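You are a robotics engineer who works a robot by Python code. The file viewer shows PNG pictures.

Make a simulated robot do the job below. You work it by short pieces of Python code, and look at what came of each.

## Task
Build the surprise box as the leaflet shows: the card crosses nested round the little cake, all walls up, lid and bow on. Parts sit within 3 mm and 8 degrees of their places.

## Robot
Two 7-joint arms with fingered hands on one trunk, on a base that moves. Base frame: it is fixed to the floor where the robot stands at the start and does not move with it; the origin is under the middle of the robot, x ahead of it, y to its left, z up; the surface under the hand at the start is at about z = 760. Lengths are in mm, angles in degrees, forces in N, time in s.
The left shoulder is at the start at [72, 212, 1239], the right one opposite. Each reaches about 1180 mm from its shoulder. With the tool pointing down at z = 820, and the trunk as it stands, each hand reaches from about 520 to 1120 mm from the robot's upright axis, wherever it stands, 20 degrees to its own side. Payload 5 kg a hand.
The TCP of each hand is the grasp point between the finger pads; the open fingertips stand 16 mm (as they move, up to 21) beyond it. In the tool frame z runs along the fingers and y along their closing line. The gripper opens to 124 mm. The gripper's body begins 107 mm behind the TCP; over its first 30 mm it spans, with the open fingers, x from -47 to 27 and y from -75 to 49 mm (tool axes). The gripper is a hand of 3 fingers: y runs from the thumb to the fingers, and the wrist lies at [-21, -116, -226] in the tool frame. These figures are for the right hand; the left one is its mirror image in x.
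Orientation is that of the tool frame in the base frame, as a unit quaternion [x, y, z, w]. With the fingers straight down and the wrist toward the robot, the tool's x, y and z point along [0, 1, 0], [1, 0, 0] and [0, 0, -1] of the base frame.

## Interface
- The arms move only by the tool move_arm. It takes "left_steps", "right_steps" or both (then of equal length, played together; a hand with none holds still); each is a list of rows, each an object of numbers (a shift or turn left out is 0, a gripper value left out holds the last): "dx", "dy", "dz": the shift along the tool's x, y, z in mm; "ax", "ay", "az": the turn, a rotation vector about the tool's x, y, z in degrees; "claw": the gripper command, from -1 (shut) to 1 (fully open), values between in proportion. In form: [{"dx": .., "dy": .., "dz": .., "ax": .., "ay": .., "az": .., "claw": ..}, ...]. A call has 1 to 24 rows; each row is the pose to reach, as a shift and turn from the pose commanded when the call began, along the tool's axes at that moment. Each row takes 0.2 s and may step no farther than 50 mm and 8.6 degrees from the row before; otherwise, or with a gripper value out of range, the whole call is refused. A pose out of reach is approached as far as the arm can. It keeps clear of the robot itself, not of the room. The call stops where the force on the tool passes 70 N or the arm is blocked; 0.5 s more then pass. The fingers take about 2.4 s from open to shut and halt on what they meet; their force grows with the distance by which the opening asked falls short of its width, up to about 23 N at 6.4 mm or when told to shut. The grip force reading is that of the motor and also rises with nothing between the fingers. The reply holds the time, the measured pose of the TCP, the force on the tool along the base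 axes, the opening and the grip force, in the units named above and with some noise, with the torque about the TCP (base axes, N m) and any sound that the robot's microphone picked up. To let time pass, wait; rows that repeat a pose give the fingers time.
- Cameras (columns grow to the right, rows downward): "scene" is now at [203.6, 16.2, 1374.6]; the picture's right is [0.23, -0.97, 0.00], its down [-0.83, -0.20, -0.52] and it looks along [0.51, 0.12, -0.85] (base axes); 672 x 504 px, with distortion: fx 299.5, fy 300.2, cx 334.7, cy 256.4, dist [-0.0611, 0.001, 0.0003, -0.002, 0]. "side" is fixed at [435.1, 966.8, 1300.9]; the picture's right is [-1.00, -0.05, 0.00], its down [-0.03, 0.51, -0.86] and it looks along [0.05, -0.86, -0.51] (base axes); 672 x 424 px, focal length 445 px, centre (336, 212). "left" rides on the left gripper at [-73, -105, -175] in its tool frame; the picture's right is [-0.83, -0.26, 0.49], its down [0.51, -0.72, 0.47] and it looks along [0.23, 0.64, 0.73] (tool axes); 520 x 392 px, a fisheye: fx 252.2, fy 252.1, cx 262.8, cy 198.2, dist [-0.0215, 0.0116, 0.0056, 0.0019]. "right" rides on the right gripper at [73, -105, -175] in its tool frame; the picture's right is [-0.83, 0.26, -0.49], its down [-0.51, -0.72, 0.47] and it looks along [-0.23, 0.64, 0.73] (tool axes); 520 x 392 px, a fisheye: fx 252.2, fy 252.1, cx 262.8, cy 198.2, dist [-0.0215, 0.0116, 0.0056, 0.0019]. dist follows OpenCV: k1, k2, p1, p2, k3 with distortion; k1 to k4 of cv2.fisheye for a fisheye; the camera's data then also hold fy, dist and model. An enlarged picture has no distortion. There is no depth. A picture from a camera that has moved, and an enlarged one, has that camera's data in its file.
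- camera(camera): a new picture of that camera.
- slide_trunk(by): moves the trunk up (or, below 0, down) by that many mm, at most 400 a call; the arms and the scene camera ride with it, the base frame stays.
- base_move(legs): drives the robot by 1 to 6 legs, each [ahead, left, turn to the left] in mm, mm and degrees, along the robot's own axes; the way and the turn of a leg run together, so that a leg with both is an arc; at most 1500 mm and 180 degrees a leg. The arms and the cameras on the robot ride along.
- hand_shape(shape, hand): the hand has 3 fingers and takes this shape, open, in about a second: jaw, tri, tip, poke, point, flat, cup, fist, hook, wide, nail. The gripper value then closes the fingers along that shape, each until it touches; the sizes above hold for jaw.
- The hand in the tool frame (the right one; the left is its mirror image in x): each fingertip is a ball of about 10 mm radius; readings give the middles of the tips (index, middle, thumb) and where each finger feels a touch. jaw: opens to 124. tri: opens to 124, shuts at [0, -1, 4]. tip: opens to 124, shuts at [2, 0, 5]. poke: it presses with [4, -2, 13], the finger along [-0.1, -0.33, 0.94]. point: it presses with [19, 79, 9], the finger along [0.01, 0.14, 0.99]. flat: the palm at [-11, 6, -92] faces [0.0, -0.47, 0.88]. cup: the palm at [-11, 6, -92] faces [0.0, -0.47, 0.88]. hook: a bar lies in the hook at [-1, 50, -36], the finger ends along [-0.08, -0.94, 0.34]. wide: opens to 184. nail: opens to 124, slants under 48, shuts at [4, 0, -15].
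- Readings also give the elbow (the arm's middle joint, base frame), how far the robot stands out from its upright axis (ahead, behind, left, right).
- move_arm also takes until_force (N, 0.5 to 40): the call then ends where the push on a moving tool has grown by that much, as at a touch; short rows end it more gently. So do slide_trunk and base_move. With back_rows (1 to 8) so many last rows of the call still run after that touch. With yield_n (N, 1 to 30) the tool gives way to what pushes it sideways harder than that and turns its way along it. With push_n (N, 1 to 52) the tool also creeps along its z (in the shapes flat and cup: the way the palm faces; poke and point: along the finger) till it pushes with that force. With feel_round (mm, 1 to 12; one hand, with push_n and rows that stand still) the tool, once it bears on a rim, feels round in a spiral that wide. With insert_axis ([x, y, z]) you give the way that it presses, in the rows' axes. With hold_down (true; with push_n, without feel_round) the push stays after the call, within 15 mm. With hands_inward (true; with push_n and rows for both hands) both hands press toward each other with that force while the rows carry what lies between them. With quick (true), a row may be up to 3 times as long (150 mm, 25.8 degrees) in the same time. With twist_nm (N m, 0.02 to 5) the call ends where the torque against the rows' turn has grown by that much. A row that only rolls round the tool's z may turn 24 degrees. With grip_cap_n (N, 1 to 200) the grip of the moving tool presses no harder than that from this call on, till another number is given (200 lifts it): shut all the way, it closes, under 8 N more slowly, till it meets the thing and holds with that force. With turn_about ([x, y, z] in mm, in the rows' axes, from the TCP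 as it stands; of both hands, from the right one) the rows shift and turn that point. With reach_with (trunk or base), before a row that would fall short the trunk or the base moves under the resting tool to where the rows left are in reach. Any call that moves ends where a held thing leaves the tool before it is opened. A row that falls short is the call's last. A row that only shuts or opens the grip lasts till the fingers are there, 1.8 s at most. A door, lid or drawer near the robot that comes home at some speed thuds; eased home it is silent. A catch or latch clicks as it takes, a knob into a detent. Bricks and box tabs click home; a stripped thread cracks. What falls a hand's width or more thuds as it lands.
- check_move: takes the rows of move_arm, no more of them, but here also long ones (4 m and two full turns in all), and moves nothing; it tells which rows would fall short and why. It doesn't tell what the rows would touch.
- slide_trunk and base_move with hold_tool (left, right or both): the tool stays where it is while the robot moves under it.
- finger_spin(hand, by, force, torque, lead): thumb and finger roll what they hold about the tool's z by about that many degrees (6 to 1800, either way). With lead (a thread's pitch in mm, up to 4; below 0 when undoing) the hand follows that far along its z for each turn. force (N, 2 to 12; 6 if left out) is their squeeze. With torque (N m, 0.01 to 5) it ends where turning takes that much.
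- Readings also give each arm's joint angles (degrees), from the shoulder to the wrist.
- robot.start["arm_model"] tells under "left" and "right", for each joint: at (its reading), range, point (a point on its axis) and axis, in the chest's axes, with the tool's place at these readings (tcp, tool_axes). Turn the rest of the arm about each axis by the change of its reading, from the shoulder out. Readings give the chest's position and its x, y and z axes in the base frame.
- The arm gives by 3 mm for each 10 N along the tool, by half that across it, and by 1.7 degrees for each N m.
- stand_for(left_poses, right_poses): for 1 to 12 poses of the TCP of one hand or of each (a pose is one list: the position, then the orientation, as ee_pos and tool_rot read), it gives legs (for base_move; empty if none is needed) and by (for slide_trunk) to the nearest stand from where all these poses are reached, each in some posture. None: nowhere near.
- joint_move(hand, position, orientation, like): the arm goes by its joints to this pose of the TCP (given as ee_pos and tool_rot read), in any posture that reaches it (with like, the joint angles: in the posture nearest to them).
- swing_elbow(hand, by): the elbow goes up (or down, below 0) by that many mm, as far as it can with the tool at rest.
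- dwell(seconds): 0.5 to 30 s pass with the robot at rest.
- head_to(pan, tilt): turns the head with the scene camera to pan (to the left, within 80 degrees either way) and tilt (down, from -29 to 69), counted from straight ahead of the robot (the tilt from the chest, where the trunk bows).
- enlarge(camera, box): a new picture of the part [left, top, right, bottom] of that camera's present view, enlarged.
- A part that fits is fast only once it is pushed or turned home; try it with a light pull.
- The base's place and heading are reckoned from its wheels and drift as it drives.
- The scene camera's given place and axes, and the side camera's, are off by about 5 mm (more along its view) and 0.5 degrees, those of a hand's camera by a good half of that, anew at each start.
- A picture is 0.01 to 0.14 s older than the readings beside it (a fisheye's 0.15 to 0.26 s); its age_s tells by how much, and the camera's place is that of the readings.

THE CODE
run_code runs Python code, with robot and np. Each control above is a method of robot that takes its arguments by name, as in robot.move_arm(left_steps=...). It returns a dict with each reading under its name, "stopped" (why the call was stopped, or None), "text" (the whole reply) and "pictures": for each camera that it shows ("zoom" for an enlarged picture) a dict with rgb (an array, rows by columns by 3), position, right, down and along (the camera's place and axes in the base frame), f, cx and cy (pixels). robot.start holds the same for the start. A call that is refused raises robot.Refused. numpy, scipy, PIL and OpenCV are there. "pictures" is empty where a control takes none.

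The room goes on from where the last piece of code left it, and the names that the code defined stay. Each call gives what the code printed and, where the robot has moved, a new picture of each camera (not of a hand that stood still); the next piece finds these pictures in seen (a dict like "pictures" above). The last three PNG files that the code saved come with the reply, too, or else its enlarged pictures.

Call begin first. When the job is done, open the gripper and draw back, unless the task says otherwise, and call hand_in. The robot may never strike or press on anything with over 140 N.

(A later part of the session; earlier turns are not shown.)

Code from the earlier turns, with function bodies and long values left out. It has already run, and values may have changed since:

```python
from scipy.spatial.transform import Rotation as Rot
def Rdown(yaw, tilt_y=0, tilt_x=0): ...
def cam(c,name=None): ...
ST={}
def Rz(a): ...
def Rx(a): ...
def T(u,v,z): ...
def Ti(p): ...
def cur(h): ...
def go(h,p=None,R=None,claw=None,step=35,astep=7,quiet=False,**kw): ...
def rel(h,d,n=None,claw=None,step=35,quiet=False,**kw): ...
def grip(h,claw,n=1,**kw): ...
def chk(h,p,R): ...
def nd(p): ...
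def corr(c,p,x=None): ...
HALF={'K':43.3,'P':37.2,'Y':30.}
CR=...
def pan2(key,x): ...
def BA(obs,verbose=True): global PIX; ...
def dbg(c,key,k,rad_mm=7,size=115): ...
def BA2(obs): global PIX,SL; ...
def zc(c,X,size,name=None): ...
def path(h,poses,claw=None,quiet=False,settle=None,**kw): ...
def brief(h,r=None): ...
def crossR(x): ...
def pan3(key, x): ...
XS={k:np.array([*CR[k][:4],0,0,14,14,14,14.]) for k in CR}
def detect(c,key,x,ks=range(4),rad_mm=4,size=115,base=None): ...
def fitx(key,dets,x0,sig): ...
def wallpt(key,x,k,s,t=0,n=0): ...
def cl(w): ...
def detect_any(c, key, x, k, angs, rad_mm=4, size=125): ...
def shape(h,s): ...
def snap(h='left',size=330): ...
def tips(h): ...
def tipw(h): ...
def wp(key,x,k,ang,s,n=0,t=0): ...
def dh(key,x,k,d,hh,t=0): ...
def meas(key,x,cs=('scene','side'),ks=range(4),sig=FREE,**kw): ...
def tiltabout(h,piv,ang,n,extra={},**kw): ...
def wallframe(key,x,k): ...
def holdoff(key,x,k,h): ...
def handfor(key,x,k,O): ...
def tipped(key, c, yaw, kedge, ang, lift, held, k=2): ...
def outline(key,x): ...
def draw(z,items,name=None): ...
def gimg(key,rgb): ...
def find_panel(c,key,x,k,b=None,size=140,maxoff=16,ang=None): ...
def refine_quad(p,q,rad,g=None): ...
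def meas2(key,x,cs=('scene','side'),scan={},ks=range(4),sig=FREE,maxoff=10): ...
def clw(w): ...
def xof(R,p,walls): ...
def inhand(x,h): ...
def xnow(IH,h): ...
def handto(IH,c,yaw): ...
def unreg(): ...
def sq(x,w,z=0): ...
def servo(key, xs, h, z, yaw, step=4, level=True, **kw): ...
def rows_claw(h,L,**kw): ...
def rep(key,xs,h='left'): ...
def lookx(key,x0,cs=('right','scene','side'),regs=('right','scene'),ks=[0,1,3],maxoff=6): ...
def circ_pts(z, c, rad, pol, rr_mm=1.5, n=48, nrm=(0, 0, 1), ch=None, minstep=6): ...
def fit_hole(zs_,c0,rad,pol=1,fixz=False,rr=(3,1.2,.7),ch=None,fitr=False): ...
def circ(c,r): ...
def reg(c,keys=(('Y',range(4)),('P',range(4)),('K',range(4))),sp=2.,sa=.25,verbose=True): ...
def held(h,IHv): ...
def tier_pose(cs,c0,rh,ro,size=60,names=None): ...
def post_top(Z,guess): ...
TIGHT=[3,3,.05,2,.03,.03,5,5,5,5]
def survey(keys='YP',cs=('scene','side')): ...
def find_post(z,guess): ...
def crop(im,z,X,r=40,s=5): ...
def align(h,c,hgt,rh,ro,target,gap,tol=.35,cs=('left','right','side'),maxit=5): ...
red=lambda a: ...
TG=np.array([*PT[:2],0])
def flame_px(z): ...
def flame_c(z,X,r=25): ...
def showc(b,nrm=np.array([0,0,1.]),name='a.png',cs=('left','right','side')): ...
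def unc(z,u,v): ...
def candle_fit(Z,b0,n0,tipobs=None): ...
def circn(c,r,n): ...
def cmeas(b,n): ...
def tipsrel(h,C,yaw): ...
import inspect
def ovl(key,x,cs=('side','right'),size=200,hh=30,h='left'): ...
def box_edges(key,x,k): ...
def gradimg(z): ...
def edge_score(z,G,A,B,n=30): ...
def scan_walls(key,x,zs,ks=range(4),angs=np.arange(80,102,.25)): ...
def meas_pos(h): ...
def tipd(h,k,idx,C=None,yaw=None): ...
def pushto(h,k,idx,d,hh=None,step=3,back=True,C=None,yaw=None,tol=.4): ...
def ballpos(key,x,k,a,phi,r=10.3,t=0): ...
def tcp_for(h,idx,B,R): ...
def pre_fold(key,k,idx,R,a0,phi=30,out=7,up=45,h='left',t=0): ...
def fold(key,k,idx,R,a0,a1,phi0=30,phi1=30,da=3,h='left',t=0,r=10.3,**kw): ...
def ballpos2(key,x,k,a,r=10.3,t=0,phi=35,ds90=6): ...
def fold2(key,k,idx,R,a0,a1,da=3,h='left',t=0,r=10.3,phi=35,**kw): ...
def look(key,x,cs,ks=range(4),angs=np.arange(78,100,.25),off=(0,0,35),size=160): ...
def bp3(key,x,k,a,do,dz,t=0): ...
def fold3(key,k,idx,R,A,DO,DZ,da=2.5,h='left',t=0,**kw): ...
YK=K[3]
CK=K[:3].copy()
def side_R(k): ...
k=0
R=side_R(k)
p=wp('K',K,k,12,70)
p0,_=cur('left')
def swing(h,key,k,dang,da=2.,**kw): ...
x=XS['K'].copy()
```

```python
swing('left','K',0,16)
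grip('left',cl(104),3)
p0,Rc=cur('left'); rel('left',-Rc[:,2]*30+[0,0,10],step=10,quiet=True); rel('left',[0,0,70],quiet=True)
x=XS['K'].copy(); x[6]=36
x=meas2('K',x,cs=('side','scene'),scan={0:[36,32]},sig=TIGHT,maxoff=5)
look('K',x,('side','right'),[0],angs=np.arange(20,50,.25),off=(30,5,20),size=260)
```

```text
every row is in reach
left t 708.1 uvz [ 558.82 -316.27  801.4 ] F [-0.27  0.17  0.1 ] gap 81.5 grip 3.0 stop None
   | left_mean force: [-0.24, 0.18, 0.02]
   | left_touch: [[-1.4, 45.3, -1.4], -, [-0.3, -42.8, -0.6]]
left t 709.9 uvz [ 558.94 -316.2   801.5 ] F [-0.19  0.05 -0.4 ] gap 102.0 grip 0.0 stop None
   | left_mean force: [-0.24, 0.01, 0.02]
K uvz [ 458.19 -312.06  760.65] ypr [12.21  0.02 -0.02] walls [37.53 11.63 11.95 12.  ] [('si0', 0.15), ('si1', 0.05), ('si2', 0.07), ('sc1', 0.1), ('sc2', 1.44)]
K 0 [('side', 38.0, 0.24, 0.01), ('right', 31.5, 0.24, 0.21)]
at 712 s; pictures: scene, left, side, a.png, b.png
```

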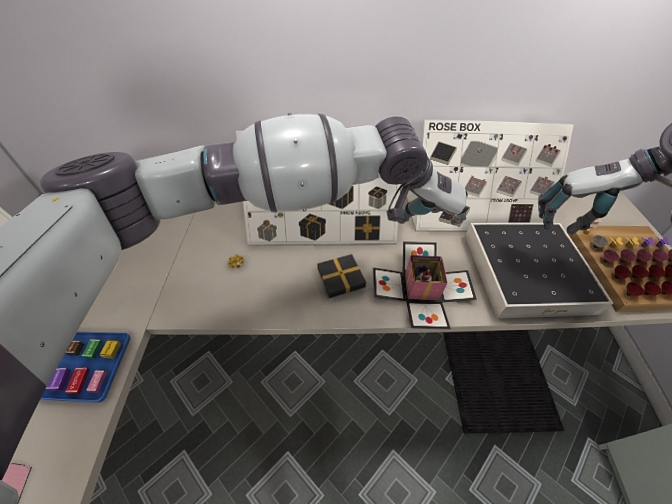

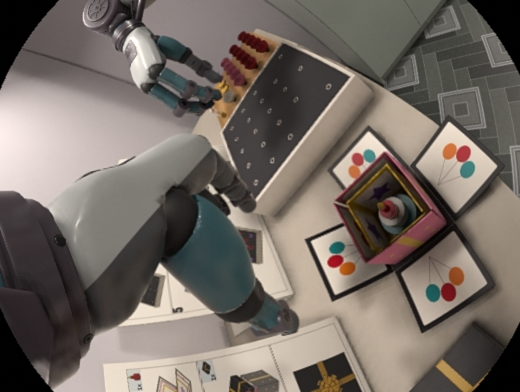

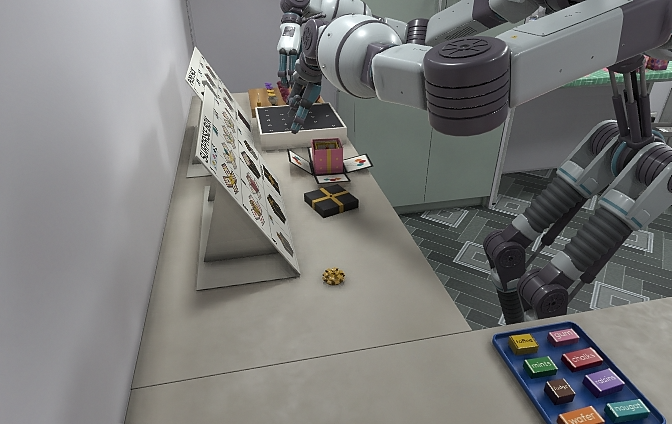

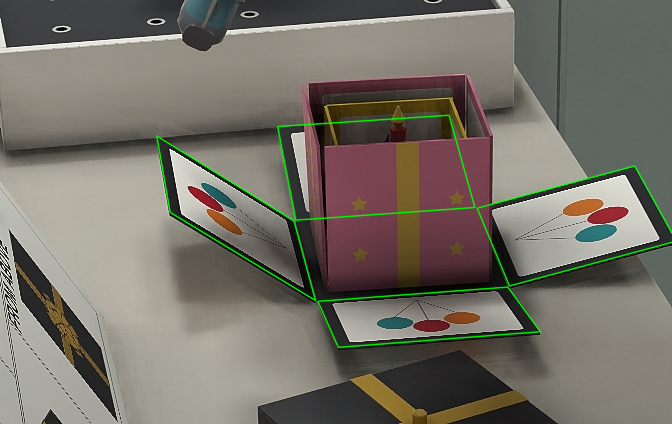

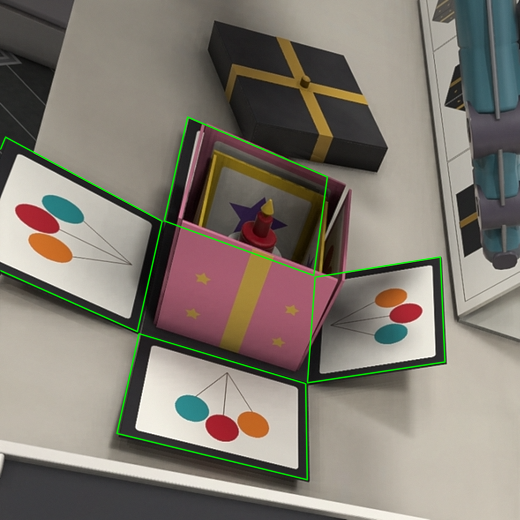

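```python
XS['K']=x.copy(); XS['K'][6]=37.8; XS['K'][8]=12
def side_pinch(k,touch=True):
    K=XS['K']; R=Rdown(K[3]-90) if k in (0,2) else Rdown(K[3]); p=wp('K',K,k,12,70)
    pc,Rc=cur('left')
    if pc[2]<895: go('left',[pc[0],pc[1],900],Rc,quiet=True)
    go('left',[p[0],p[1],900],R,claw=cl(110),quiet=True); go('left',[p[0],p[1],805],R,quiet=True); go('left',[p[0],p[1],787],R,step=5,quiet=True)
    print(tipsrel('left',K[:3],K[3]+90*k)[[0,2]])
    grip('left',cl(99),3)
    go('left',[p[0],p[1],780],R,step=3,quiet=True)
    Q=tipsrel('left',K[:3],K[3]+90*k)[[0,2]].mean(0); print(Q)
    dv=Rz(K[3]+90*k)@np.array([113.5-Q[0],-Q[1],0])*.7
    go('left',[p[0]+dv[0],p[1]+dv[1],775.6],R,step=1.5)
    print(tipsrel('left',K[:3],K[3]+90*k)[[0,2]])
    return p
p=side_pinch(2)
z=zc('side',p,200,'a.png'); z=zc('left',p,200,'b.png'); z=zc('right',p,200,'c.png')
```

```text
off by 3.9 0.3
   off by 2.5 0.6
[[115.26  63.73  23.51]
 [113.51 -67.57  24.99]]
left t 718.5 uvz [ 344.  -306.3  789.1] F [0.   0.41 0.4 ] gap 95.4 grip 0.0 stop None
   | left_mean force: [-0.03, 0.16, -0.09]
   off by 2.8 0.5
[113.54  -2.7   13.61]
left t 721.3 uvz [ 345.1  -310.41  775.6 ] F [-0.02  0.73  0.3 ] gap 95.4 grip 0.1 stop None
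   | left_mean force: [-0.16, 0.38, -0.37]
[[112.58  61.69   9.79]
 [112.44 -56.72  12.21]]
at 721 s; pictures: scene, left, side, a.png, b.png, c.png
```

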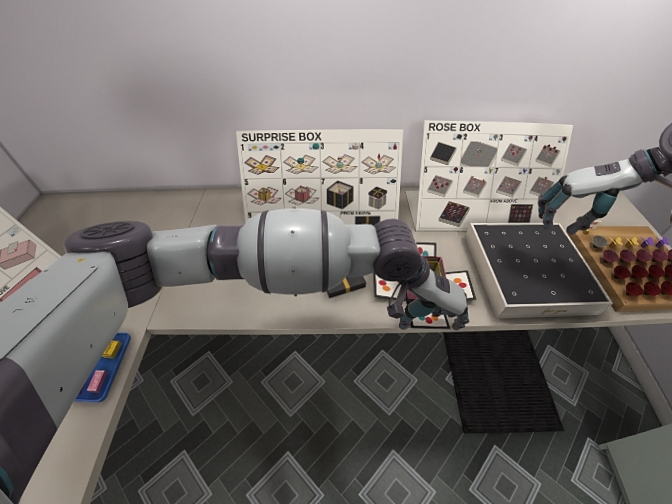

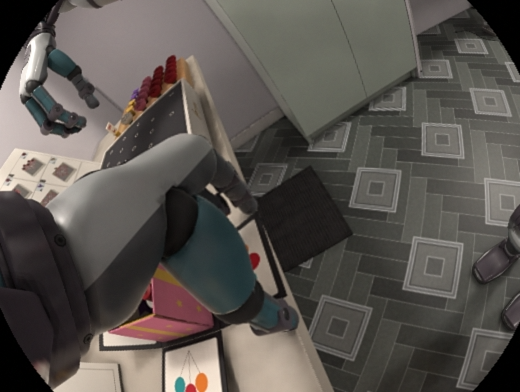

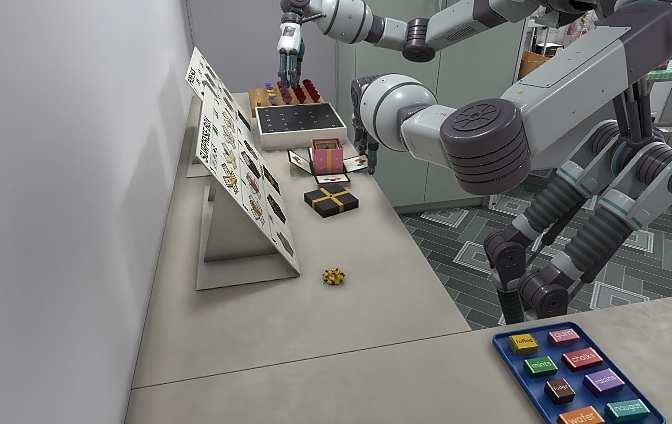

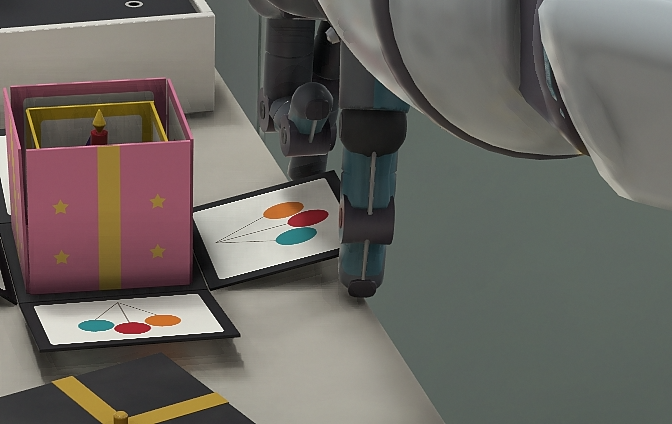

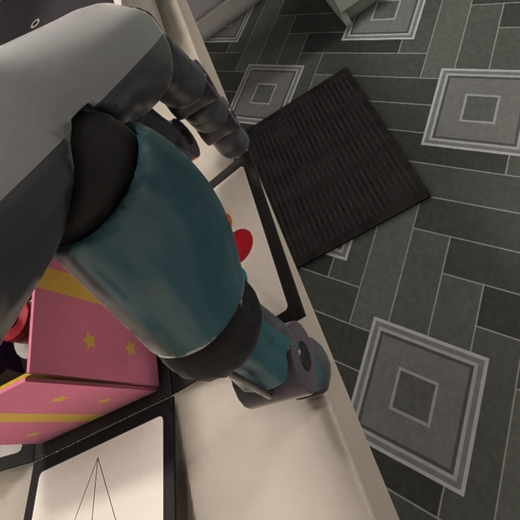

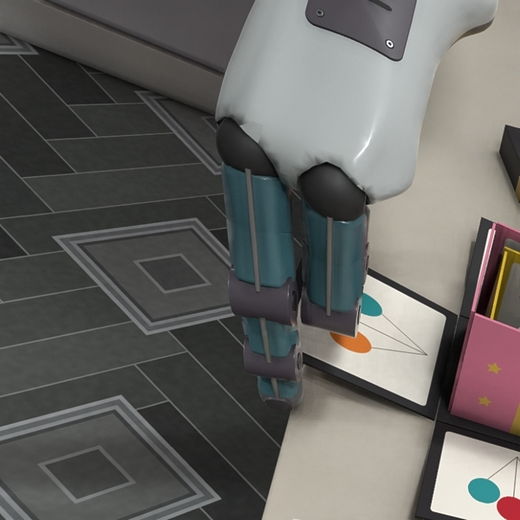

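```python
k=2;K=XS['K']
rel('left',Rz(K[3]+90*k)@np.array([0,-2.2,-.4]),quiet=True); print(tipsrel('left',K[:3],K[3]+90*k)[[0,2]])
r=grip('left',cl(80),3,grip_cap_n=3); print(tipsrel('left',K[:3],K[3]+90*k)[[0,2]])
def release_up():
    grip('left',cl(104),3)
    p0,Rc=cur('left'); rel('left',-Rc[:,2]*20+[0,0,15],step=10,quiet=True); rel('left',[0,0,70],quiet=True)
if r.get('left_touch') and r['left_touch'][0] and r['left_touch'][2]:
    swing('left','K',k,24)
    z=zc('side',p,200,'c.png')
    release_up()
    x=XS['K'].copy(); x[6+k]=37
    x=meas2('K',x,cs=('side','scene'),scan={k:[37,33]},sig=TIGHT,maxoff=5)
    look('K',x,('side','right'),[k],angs=np.arange(20,50,.25),off=(-30,-5,20),size=260)
```

```text
[[111.53  59.66   9.19]
 [111.39 -58.75  11.61]]
left t 723.2 uvz [ 346.21 -308.53  774.9 ] F [-0.27  0.17  0.  ] gap 81.1 grip 3.0 stop None
   | left_mean force: [0.06, 0.09, 0.08]
   | left_touch: [[0.4, 44.8, 0.9], -, [0.0, -43.4, 0.5]]
[[111.96  51.85   9.15]
 [111.5  -51.75  10.85]]
every row is in reach
left t 726.2 uvz [ 358.57 -309.48  800.1 ] F [ 0.03  0.51 -0.3 ] gap 81.1 grip 3.5 stop None
   | left_mean force: [-0.16, 0.1, -0.22]
   | left_touch: [[1.3, 44.3, 0.2], -, [-0.3, -44.0, -0.4]]
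left t 728.0 uvz [ 358.57 -309.48  799.8 ] F [-0.37 -0.21  0.  ] gap 103.6 grip 0.1 stop None
   | left_mean force: [-0.28, 0.05, 0.16]
K uvz [ 460.11 -312.04  760.57] ypr [12.45 -0.   -0.04] walls [37.43 11.17 35.53 12.  ] [('si0', 0.14), ('si1', 0.04), ('si2', 0.19), ('sc1', 0.1), ('sc2', 1.3)]
K 2 [('side', 34.25, 0.24, 0.15), ('right', 37.75, 0.23, 0.05)]
at 730 s; pictures: scene, left, side, c.png, a.png, b.png
```

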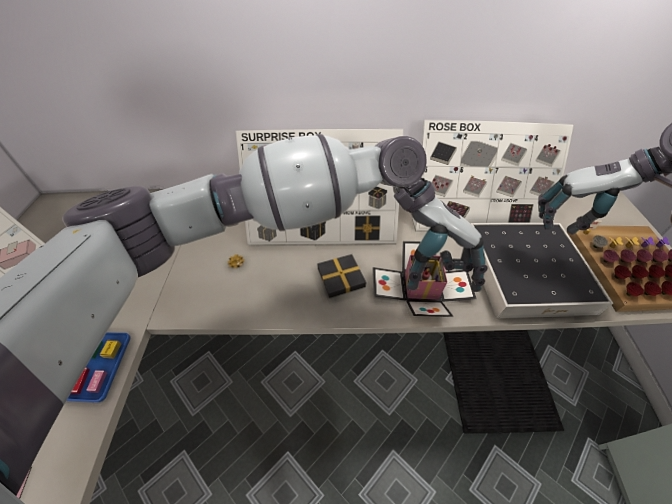

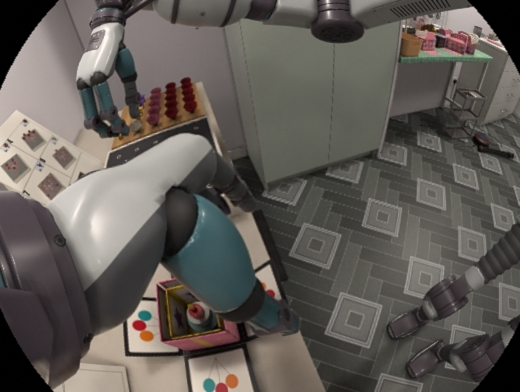

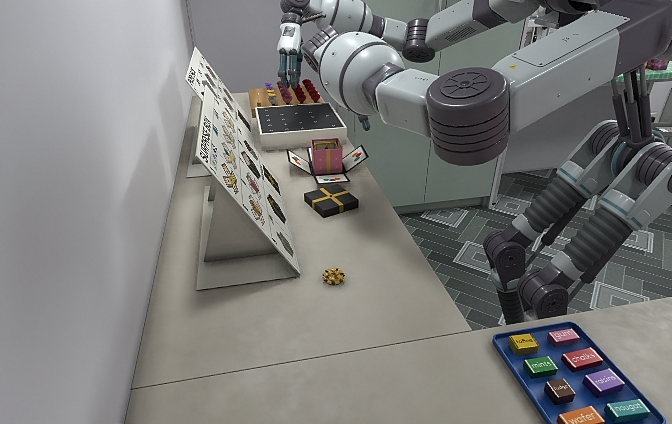

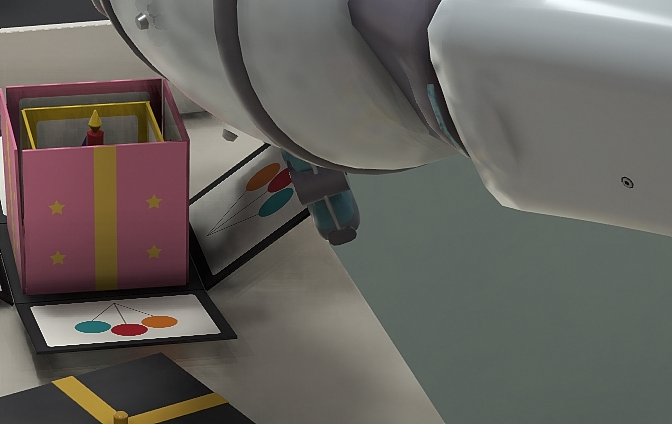

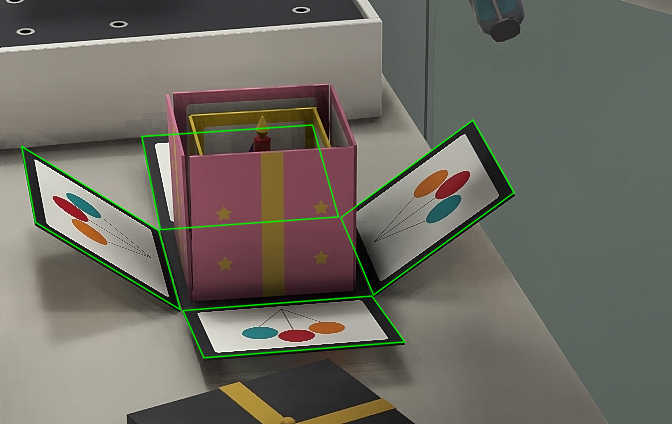

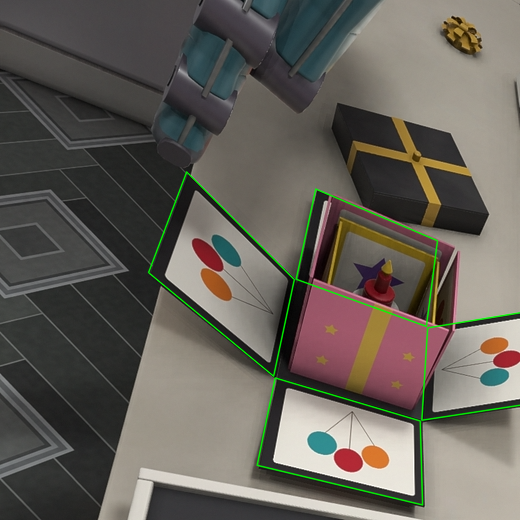

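```python
XS['K']=x.copy(); XS['K'][2]=760.65; XS['K'][4:6]=0; XS['K'][9]=11.3
pc,Rc=cur('left'); go('left',[pc[0],pc[1],915],Rdown(YK-90),quiet=True)
def side_pinch(k):
    K=XS['K']; R=Rdown(K[3]-90) if k in (0,2) else Rdown(K[3]); p=wp('K',K,k,11.3,70)
    pc,Rc=cur('left')
    if pc[2]<905: go('left',[pc[0],pc[1],910],Rc,quiet=True)
    go('left',[p[0],p[1],910],R,claw=cl(112),quiet=True); go('left',[p[0],p[1],805],R,quiet=True); go('left',[p[0],p[1],787],R,step=5,quiet=True)
    print(tipsrel('left',K[:3],K[3]+90*k)[[0,2]])
    grip('left',cl(101),3)
    go('left',[p[0],p[1],778],R,step=3,quiet=True)
    go('left',[p[0],p[1],775.2],R,step=1.5)
    print(tipsrel('left',K[:3],K[3]+90*k)[[0,2]])
    return p
k=1; p=side_pinch(k)
z=zc('side',p,200,'a.png'); z=zc('left',p,200,'b.png')
```

```text
off by 2.4 0.2
   off by 3.1 0.7
   off by 3.0 0.6
   off by 2.1 0.2
[[113.52 -65.69  19.33]
 [114.87  66.51  20.67]]
left t 738.8 uvz [ 464.47 -198.07  785.2 ] F [-0.2  -0.77 -0.1 ] gap 100.7 grip 0.0 stop None
   | left_mean force: [0.08, -0.06, 0.03]
   off by 2.1 0.6
left t 740.8 uvz [ 465.81 -197.7   775.8 ] F [ 0.8   0.31 -0.2 ] gap 101.4 grip 0.0 stop None
   | left_mean force: [-0.06, -0.23, -0.13]
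[[114.63 -60.92  10.22]
 [114.32  58.58  10.78]]
at 741 s; pictures: scene, left, side, a.png, b.png
```

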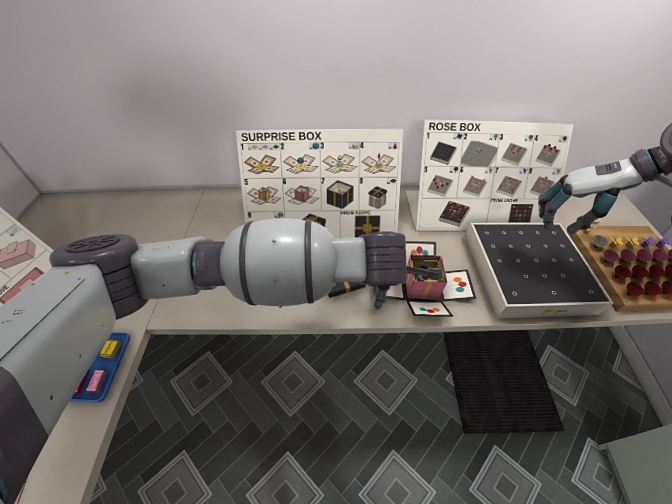

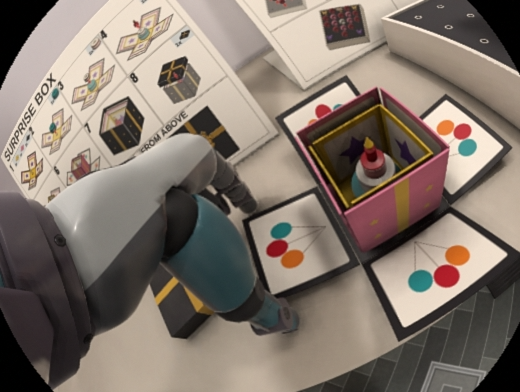

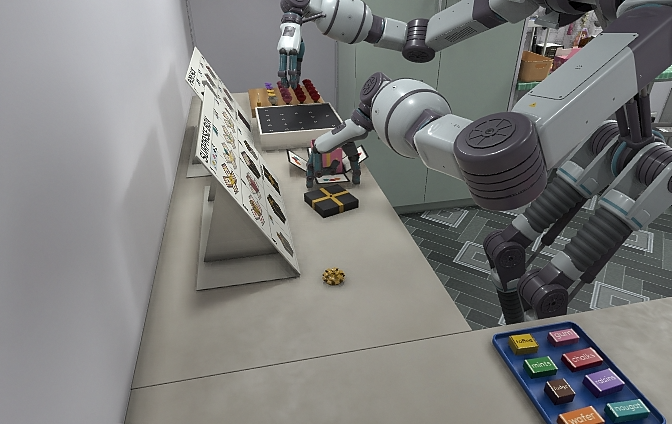

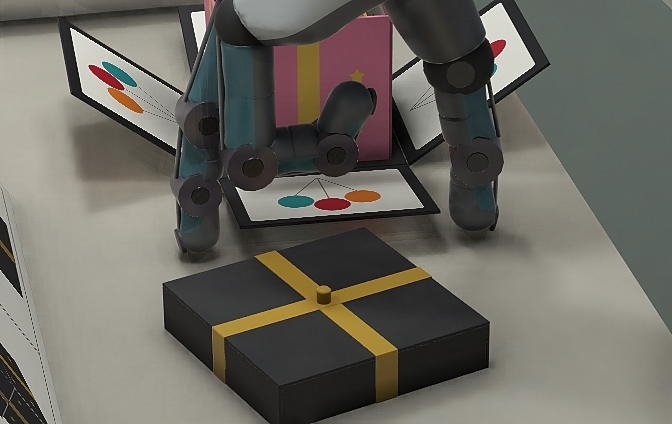

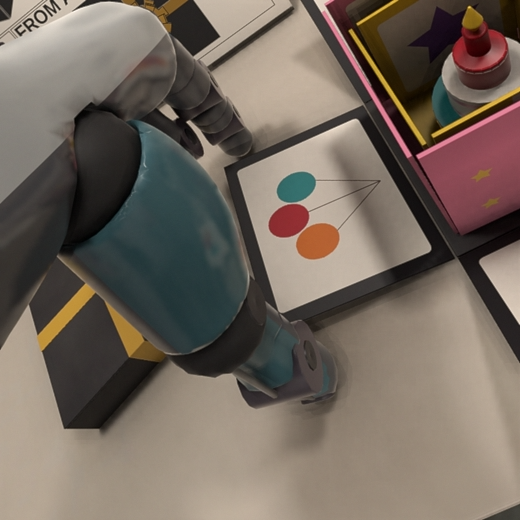

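```python
K=XS['K']
rel('left',Rz(K[3]+90*k)@np.array([0,1.,-.6]),quiet=True)
r=grip('left',cl(80),3,grip_cap_n=3); print(tipsrel('left',K[:3],K[3]+90*k)[[0,2]])
if r.get('left_touch') and r['left_touch'][0] and r['left_touch'][2]:
    swing('left','K',k,25)
    release_up()
    pc,Rc=cur('left'); go('left',[pc[0],pc[1],915],Rdown(YK),quiet=True)
    go('left',T(455,-425,915),Rdown(YK),quiet=True)
    x=XS['K'].copy(); x[6+k]=37
    x=meas2('K',x,cs=('side','right'),scan={k:[37,33]},sig=TIGHT,maxoff=5)
    look('K',x,('side','right'),[k],angs=np.arange(20,50,.25),off=(0,0,20),size=280)
```

```text
left t 742.9 uvz [ 463.38 -197.48  775.5 ] F [-0.18 -0.68  1.5 ] gap 81.4 grip 3.0 stop None
   | left_mean force: [0.41, 0.24, 0.74]
   | left_touch: [[-1.9, 46.6, 3.7], -, [-1.1, -46.0, 1.0]]
[[114.48 -49.68  10.11]
 [114.5   54.02  11.58]]
every row is in reach
left t 746.1 uvz [ 464.69 -210.33  803.  ] F [-0.29 -0.34 -0.4 ] gap 84.0 grip 3.5 stop None
   | left_mean force: [-0.14, -0.16, -0.16]
   | left_touch: [[-0.5, 43.1, 0.3], -, [-1.0, -44.9, -0.3]]
left t 747.8 uvz [ 464.76 -210.45  803.1 ] F [-0.24  0.27  0.  ] gap 103.9 grip 0.1 stop None
   | left_mean force: [0.12, 0.14, -0.18]
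   off by 3.5 0.2
K uvz [ 460.36 -313.61  760.4 ] ypr [12.79  0.02 -0.05] walls [37.31 35.49 34.29 11.79] [('si0', 0.86), ('si2', 0.55), ('ri0', 0.31), ('ri1', 3.3), ('ri3', 0.21)]
K 1 [('side', 37.0, 0.24, 0.09), ('right', 26.0, 0.24, 0.07)]
at 754 s; pictures: scene, left, side, a.png, b.png
```

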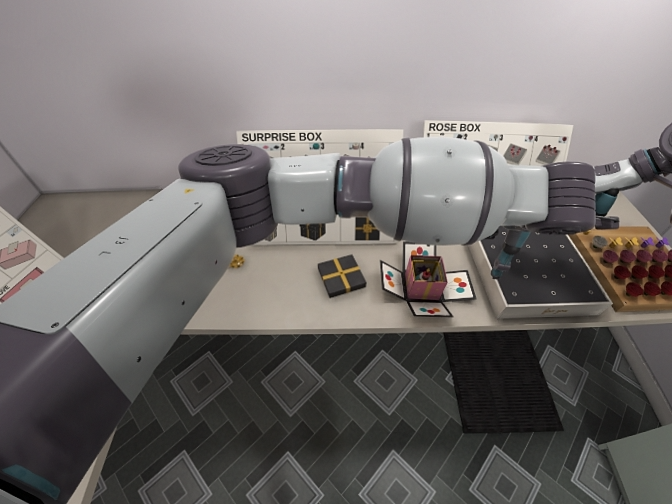

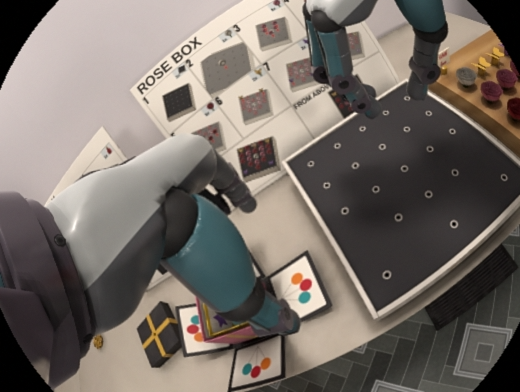

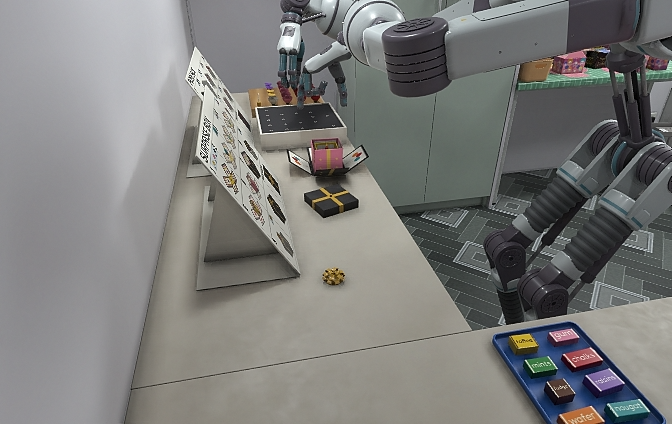

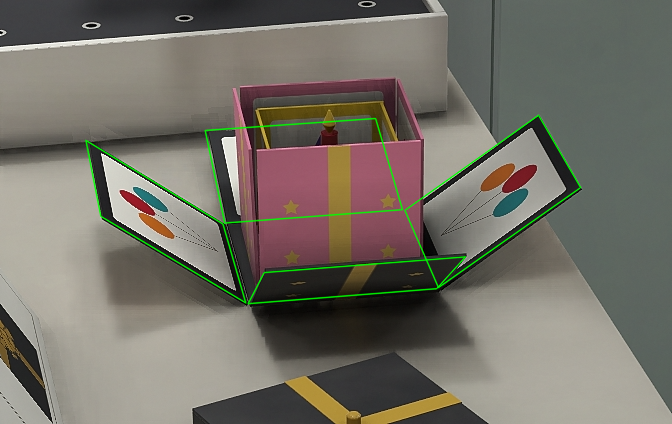

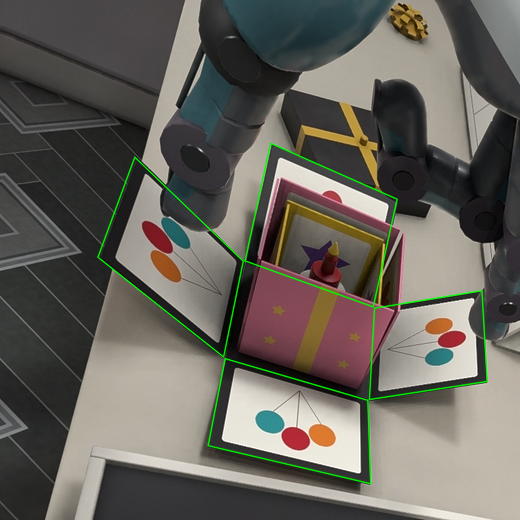

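```python
XS['K']=x.copy(); XS['K'][2]=760.65; XS['K'][4:6]=0
survey('K'); print(XS['K'])
k=3; p=side_pinch(k)
z=zc('scene',p,260,'a.png'); z=zc('left',p,200,'b.png'); z=zc('right',p,260,'c.png')
```

```text
K uvz [ 459.63 -312.25  760.62] ypr [12.54  0.01 -0.04] walls [37.43 37.12 35.26 11.79] [('sc1', 0.12), ('sc2', 0.11), ('si0', 0.22), ('si2', 0.13)]
[ 523.49 -186.31  760.62   12.54    0.01   -0.04   37.43   37.12   35.26   11.79]
   off by 3.4 0.3
   off by 2.1 0.3
   off by 2.4 0.3
[[115.46  63.51  23.  ]
 [115.55 -67.79  22.86]]
left t 758.7 uvz [ 454.35 -427.74  788.1 ] F [-0.07  0.12 -0.3 ] gap 102.4 grip 0.1 stop None
   | left_mean force: [-0.09, 0.1, -0.07]
   off by 2.3 0.4
left t 760.9 uvz [ 456.7  -428.25  775.2 ] F [-0.13 -0.48 -0.6 ] gap 102.9 grip 0.1 stop None
   | left_mean force: [0.37, -0.04, 0.28]
   off by 2.7 0.4
[[116.6   60.54   8.98]
 [115.82 -59.96  10.39]]
at 761 s; pictures: scene, left, side, a.png, b.png, c.png
```

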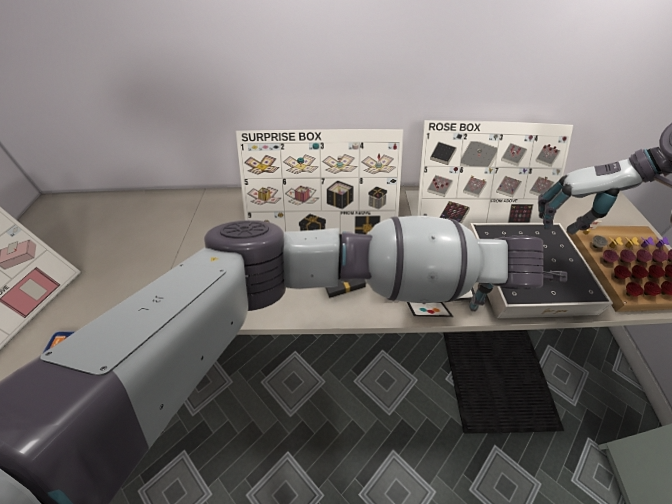

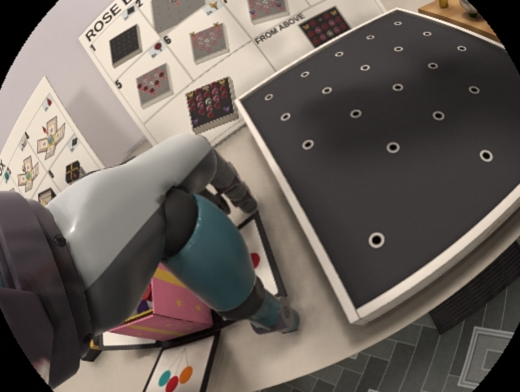

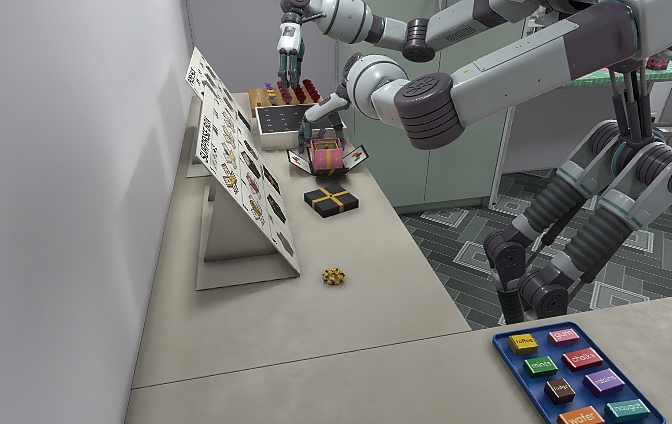

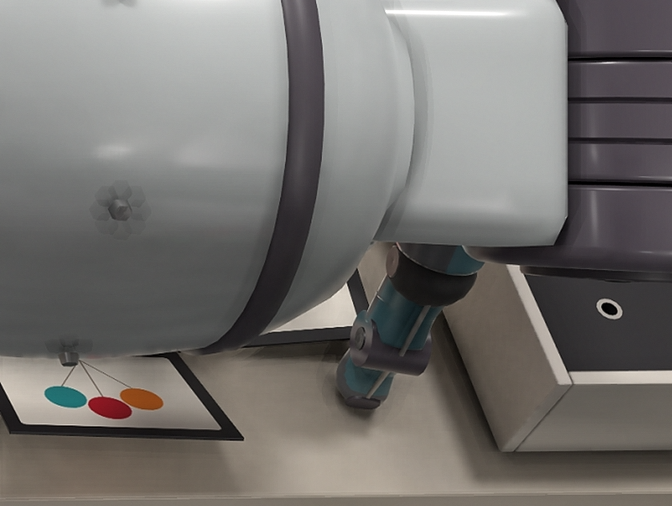

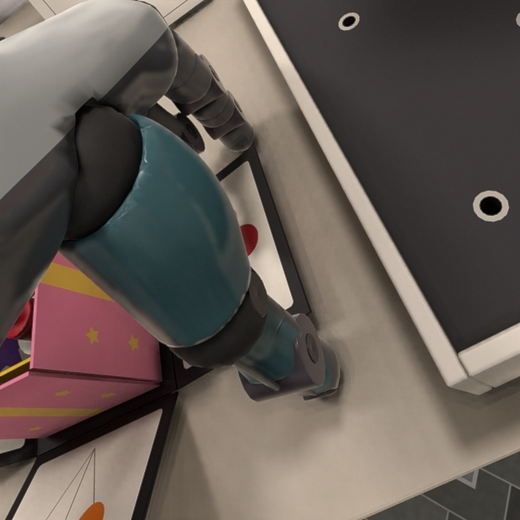

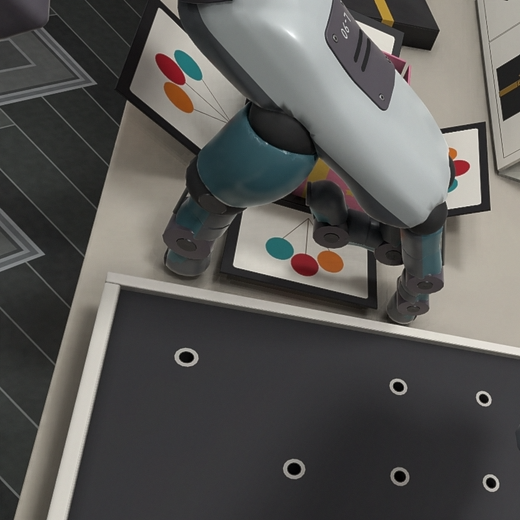

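```python
K=XS['K']
r=grip('left',cl(80),3,grip_cap_n=3); print(tipsrel('left',K[:3],K[3]+90*k)[[0,2]])
if r.get('left_touch') and r['left_touch'][0] and r['left_touch'][2]:
    swing('left','K',k,27)
    release_up()
    pc,Rc=cur('left'); go('left',[pc[0],pc[1],920],Rdown(YK),quiet=True)
    go('left',T(470,-280,935),Rdown(YK-90),quiet=True)
    shape('left','wide'); grip('left',clw(148),4,grip_cap_n=9)
    x=XS['K'].copy(); x[6+k]=39
    x=meas2('K',x,cs=('side','scene'),scan={k:[39,35]},sig=TIGHT,maxoff=5)
    look('K',x,('scene','right'),angs=np.arange(25,50,.25),off=(0,0,20),size=280)
```

```text
left t 762.3 uvz [ 456.58 -428.32  775.4 ] F [-0.66 -0.14  0.6 ] gap 80.5 grip 2.6 stop None
   | left_mean force: [-0.06, -0.03, -0.05]
   | left_touch: [[0.1, 45.4, -0.5], -, [-0.3, -43.4, -0.8]]
[[116.89  51.92   9.51]
 [117.78 -50.78  10.67]]
every row is in reach
left t 765.7 uvz [ 456.89 -411.66  805.6 ] F [ 1.09 -0.59 -0.2 ] gap 82.8 grip 3.2 stop None
   | left_mean force: [0.54, -0.03, 0.34]
   | left_touch: [[0.7, 43.6, -2.8], -, [-0.6, -44.0, -0.8]]
left t 767.5 uvz [ 456.81 -411.54  805.5 ] F [-0.41  0.   -1.1 ] gap 103.3 grip 0.1 stop None
   | left_mean force: [-0.14, -0.08, -0.05]
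   off by 4.0 0.4
wide 183.1 [[-7.9, 100.3, -18.8], [16.0, 97.7, -15.8], [-0.6, -103.8, -19.1]]
left t 777.9 uvz [ 469.57 -281.25  935.7 ] F [-0.56 -0.16  0.5 ] gap 147.3 grip 0.1 stop None
   | left_mean force: [-0.01, 0.03, -0.06]
K uvz [ 459.44 -311.65  760.49] ypr [12.85  0.01 -0.05] walls [37.22 36.91 35.02 39.  ] [('si0', 0.16), ('si2', 0.17), ('sc1', 0.12), ('sc2', 0.84)]
K 0 [('scene', 33.5, 0.24, 0.24), ('right', 31.0, 0.24, 0.23)]
K 1 [('scene', 36.75, 0.24, 0.03), ('right', 25.5, 0.24, 0.09)]
K 2 [('scene', 37.75, 0.22, 0.06), ('right', 44.5, 0.2, 0.05)]
K 3 [('scene', 41.25, 0.24, 0.02), ('right', 40.75, 0.24, 0.1)]
at 778 s; pictures: scene, left, side, a.png, b.png
```

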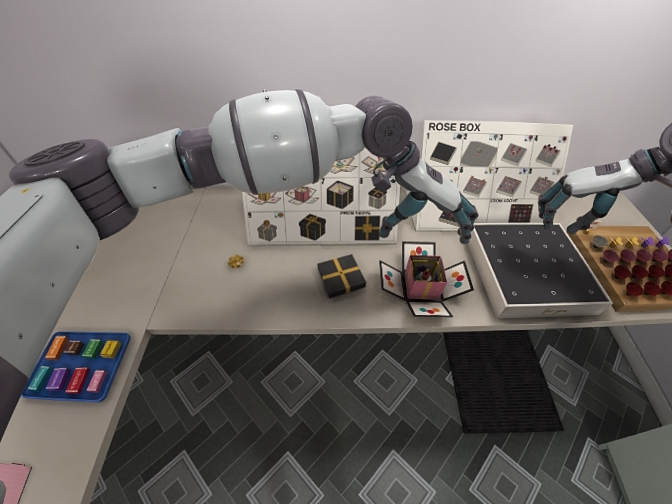

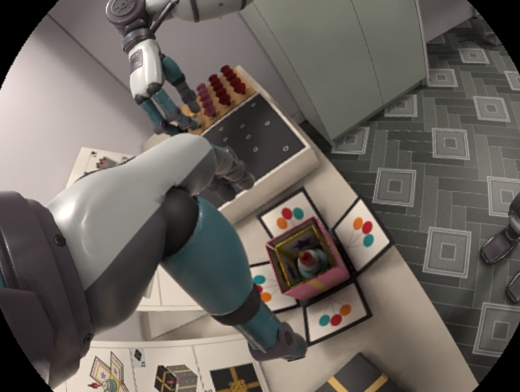

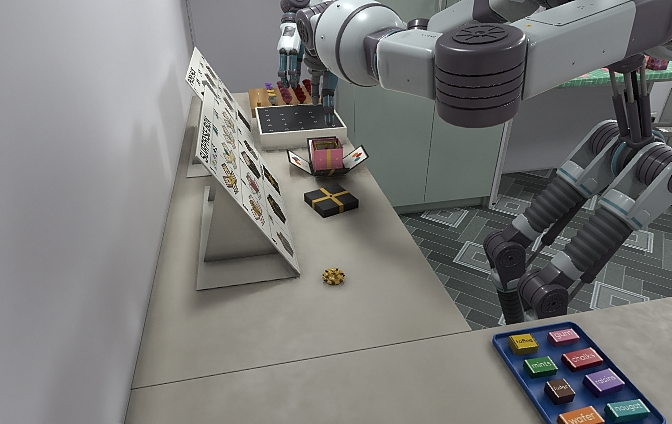

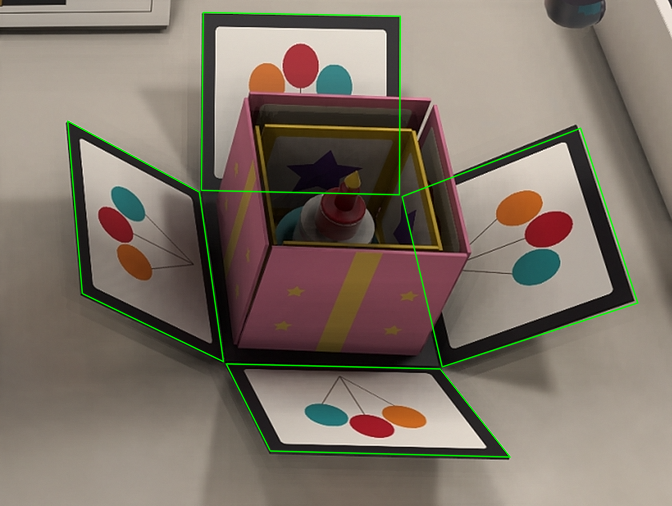

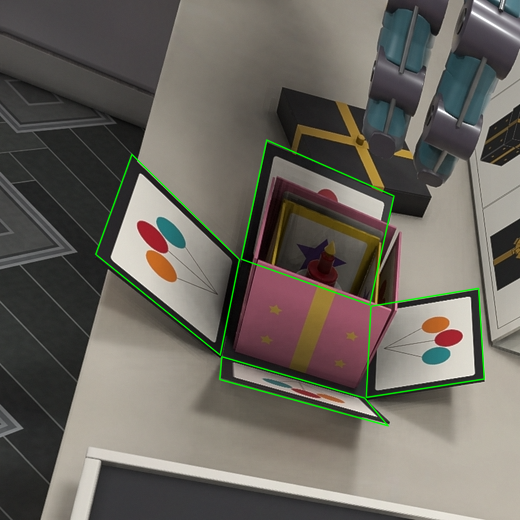

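```python
XS['K']=x.copy(); XS['K'][2]=760.65; XS['K'][4:6]=0; XS['K'][9]=41
survey('K'); print(XS['K'])
K=XS['K']
for key in 'PY': XS[key][:2]=K[:2]; XS[key][3]=K[3]-(0.8 if key=='P' else 0)
CY=np.array([*K[:2],763.7]); xy=CY[:2]
reg('left',keys=(('K',range(4)),)); reg('right',keys=(('K',range(4)),))
zs={c:zc(c,CY+[0,0,45],130) for c in ('scene','left','right')}
scan_walls('P',XS['P'],zs,angs=np.arange(86,94,.25)); scan_walls('Y',XS['Y'],zs,angs=np.arange(86,96,.25))
for c,n in zip(zs,'abc'): draw(zs[c],[(o,(0,255,0)) for o in outline('P',XS['P'])]+[(o[1:3],(0,255,255)) for o in outline('Y',XS['Y'])]+[([np.array([*xy,834.7])],(0,0,255))],n+'.png')
```

```text
K uvz [ 459.44 -311.64  760.5 ] ypr [12.85 -0.   -0.03] walls [37.2  36.89 35.02 41.  ] [('sc1', 0.12), ('sc2', 0.95), ('si0', 0.16), ('si2', 0.17)]
[ 523.16 -185.77  760.5    12.85   -0.     -0.03   37.2    36.89   35.02   41.  ]
reg left [ 1.19 -0.23  0.19  0.    0.14  0.08] [('K1', 0.02)]
reg right [ 0.76 -0.37 -0.95 -0.08 -0.02 -0.09] [('K0', 0.06), ('K2', 0.09)]
P 0 [('scene', 90.0, 0.24, 0.14), ('left', 89.5, 0.21, 0.11), ('right', 90.5, 0.23, 0.15)]
P 1 [('scene', 90.5, 0.24, 0.16), ('left', 91.0, 0.23, 0.11), ('right', 90.5, 0.23, 0.09)]
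P 2 [('scene', 90.75, 0.24, 0.18), ('left', 90.5, 0.22, 0.13), ('right', 89.25, 0.23, 0.15)]
P 3 [('scene', 91.0, 0.23, 0.13), ('left', 91.5, 0.21, 0.06), ('right', 90.75, 0.23, 0.1)]
Y 0 [('scene', 91.0, 0.24, 0.15), ('left', 92.0, 0.24, 0.14), ('right', 91.75, 0.24, 0.18)]
Y 1 [('scene', 86.25, 0.24, 0.09), ('left', 87.5, 0.24, 0.1), ('right', 89.0, 0.24, 0.15)]
Y 2 [('scene', 90.25, 0.24, 0.18), ('left', 92.25, 0.24, 0.15), ('right', 92.25, 0.24, 0.18)]
Y 3 [('scene', 91.5, 0.24, 0.19), ('left', 92.25, 0.24, 0.16), ('right', 93.0, 0.22, 0.09)]
at 778 s; pictures: a.png, b.png, c.png
```

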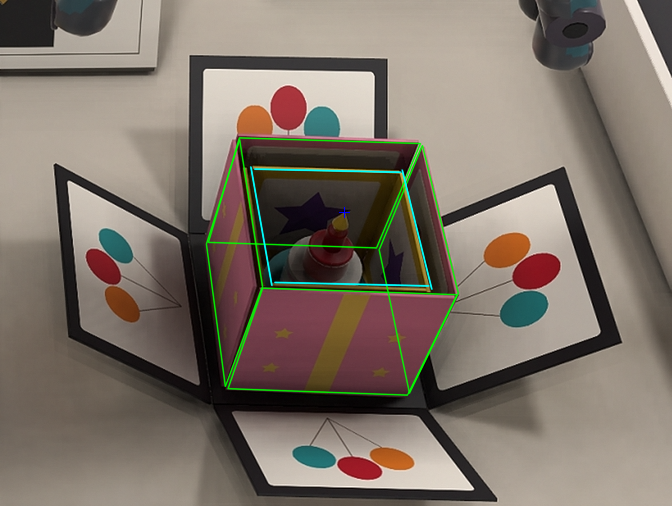

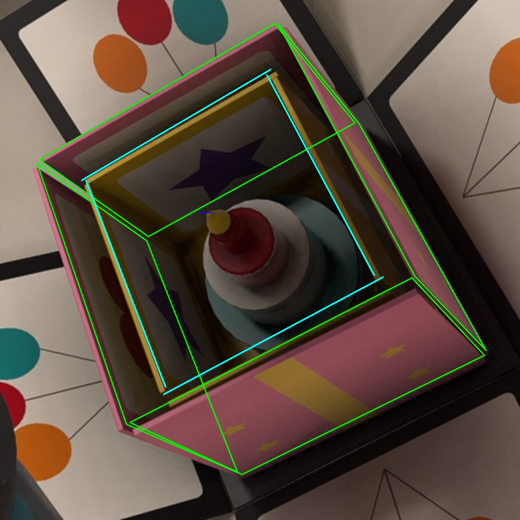

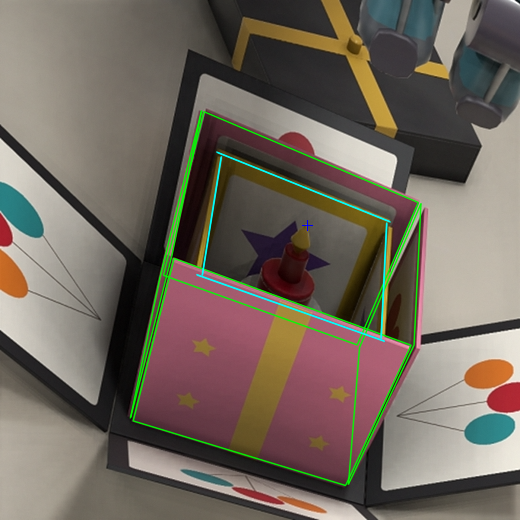

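```python
print(CR); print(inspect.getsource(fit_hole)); print(TG if 'TG' in globals() else '')
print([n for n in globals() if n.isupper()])
go('left',T(470,-300,905),Rdown(YK-90,0,22),quiet=True)
print(Ti(cam('left')['position']))
z=zc('left',CY+[0,0,10],80,'a.png')
```

```text
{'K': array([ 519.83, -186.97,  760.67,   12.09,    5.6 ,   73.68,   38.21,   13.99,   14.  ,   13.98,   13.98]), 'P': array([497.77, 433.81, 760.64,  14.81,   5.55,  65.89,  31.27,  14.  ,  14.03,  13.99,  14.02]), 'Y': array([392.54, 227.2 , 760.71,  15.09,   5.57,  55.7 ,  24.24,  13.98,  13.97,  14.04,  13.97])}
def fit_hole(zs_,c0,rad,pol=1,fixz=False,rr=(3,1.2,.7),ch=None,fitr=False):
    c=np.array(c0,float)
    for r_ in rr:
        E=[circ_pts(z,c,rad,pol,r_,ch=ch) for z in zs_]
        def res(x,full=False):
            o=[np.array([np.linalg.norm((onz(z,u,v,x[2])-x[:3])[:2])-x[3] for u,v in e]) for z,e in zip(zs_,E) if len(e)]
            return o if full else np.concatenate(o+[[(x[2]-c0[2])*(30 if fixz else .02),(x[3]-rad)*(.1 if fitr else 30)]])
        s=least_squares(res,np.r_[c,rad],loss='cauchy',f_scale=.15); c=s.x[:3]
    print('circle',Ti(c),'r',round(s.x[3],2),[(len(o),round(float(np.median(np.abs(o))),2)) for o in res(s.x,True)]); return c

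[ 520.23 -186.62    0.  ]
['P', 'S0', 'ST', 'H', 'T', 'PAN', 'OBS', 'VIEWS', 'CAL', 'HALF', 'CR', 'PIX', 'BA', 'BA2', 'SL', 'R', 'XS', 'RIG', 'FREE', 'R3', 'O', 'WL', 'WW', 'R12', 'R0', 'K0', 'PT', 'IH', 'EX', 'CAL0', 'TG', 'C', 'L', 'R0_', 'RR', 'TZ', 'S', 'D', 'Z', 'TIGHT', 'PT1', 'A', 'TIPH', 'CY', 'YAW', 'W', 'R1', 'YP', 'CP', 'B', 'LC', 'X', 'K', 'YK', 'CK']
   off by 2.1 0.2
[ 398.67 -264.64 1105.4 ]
at 780 s; pictures: scene, left, side, a.png
```

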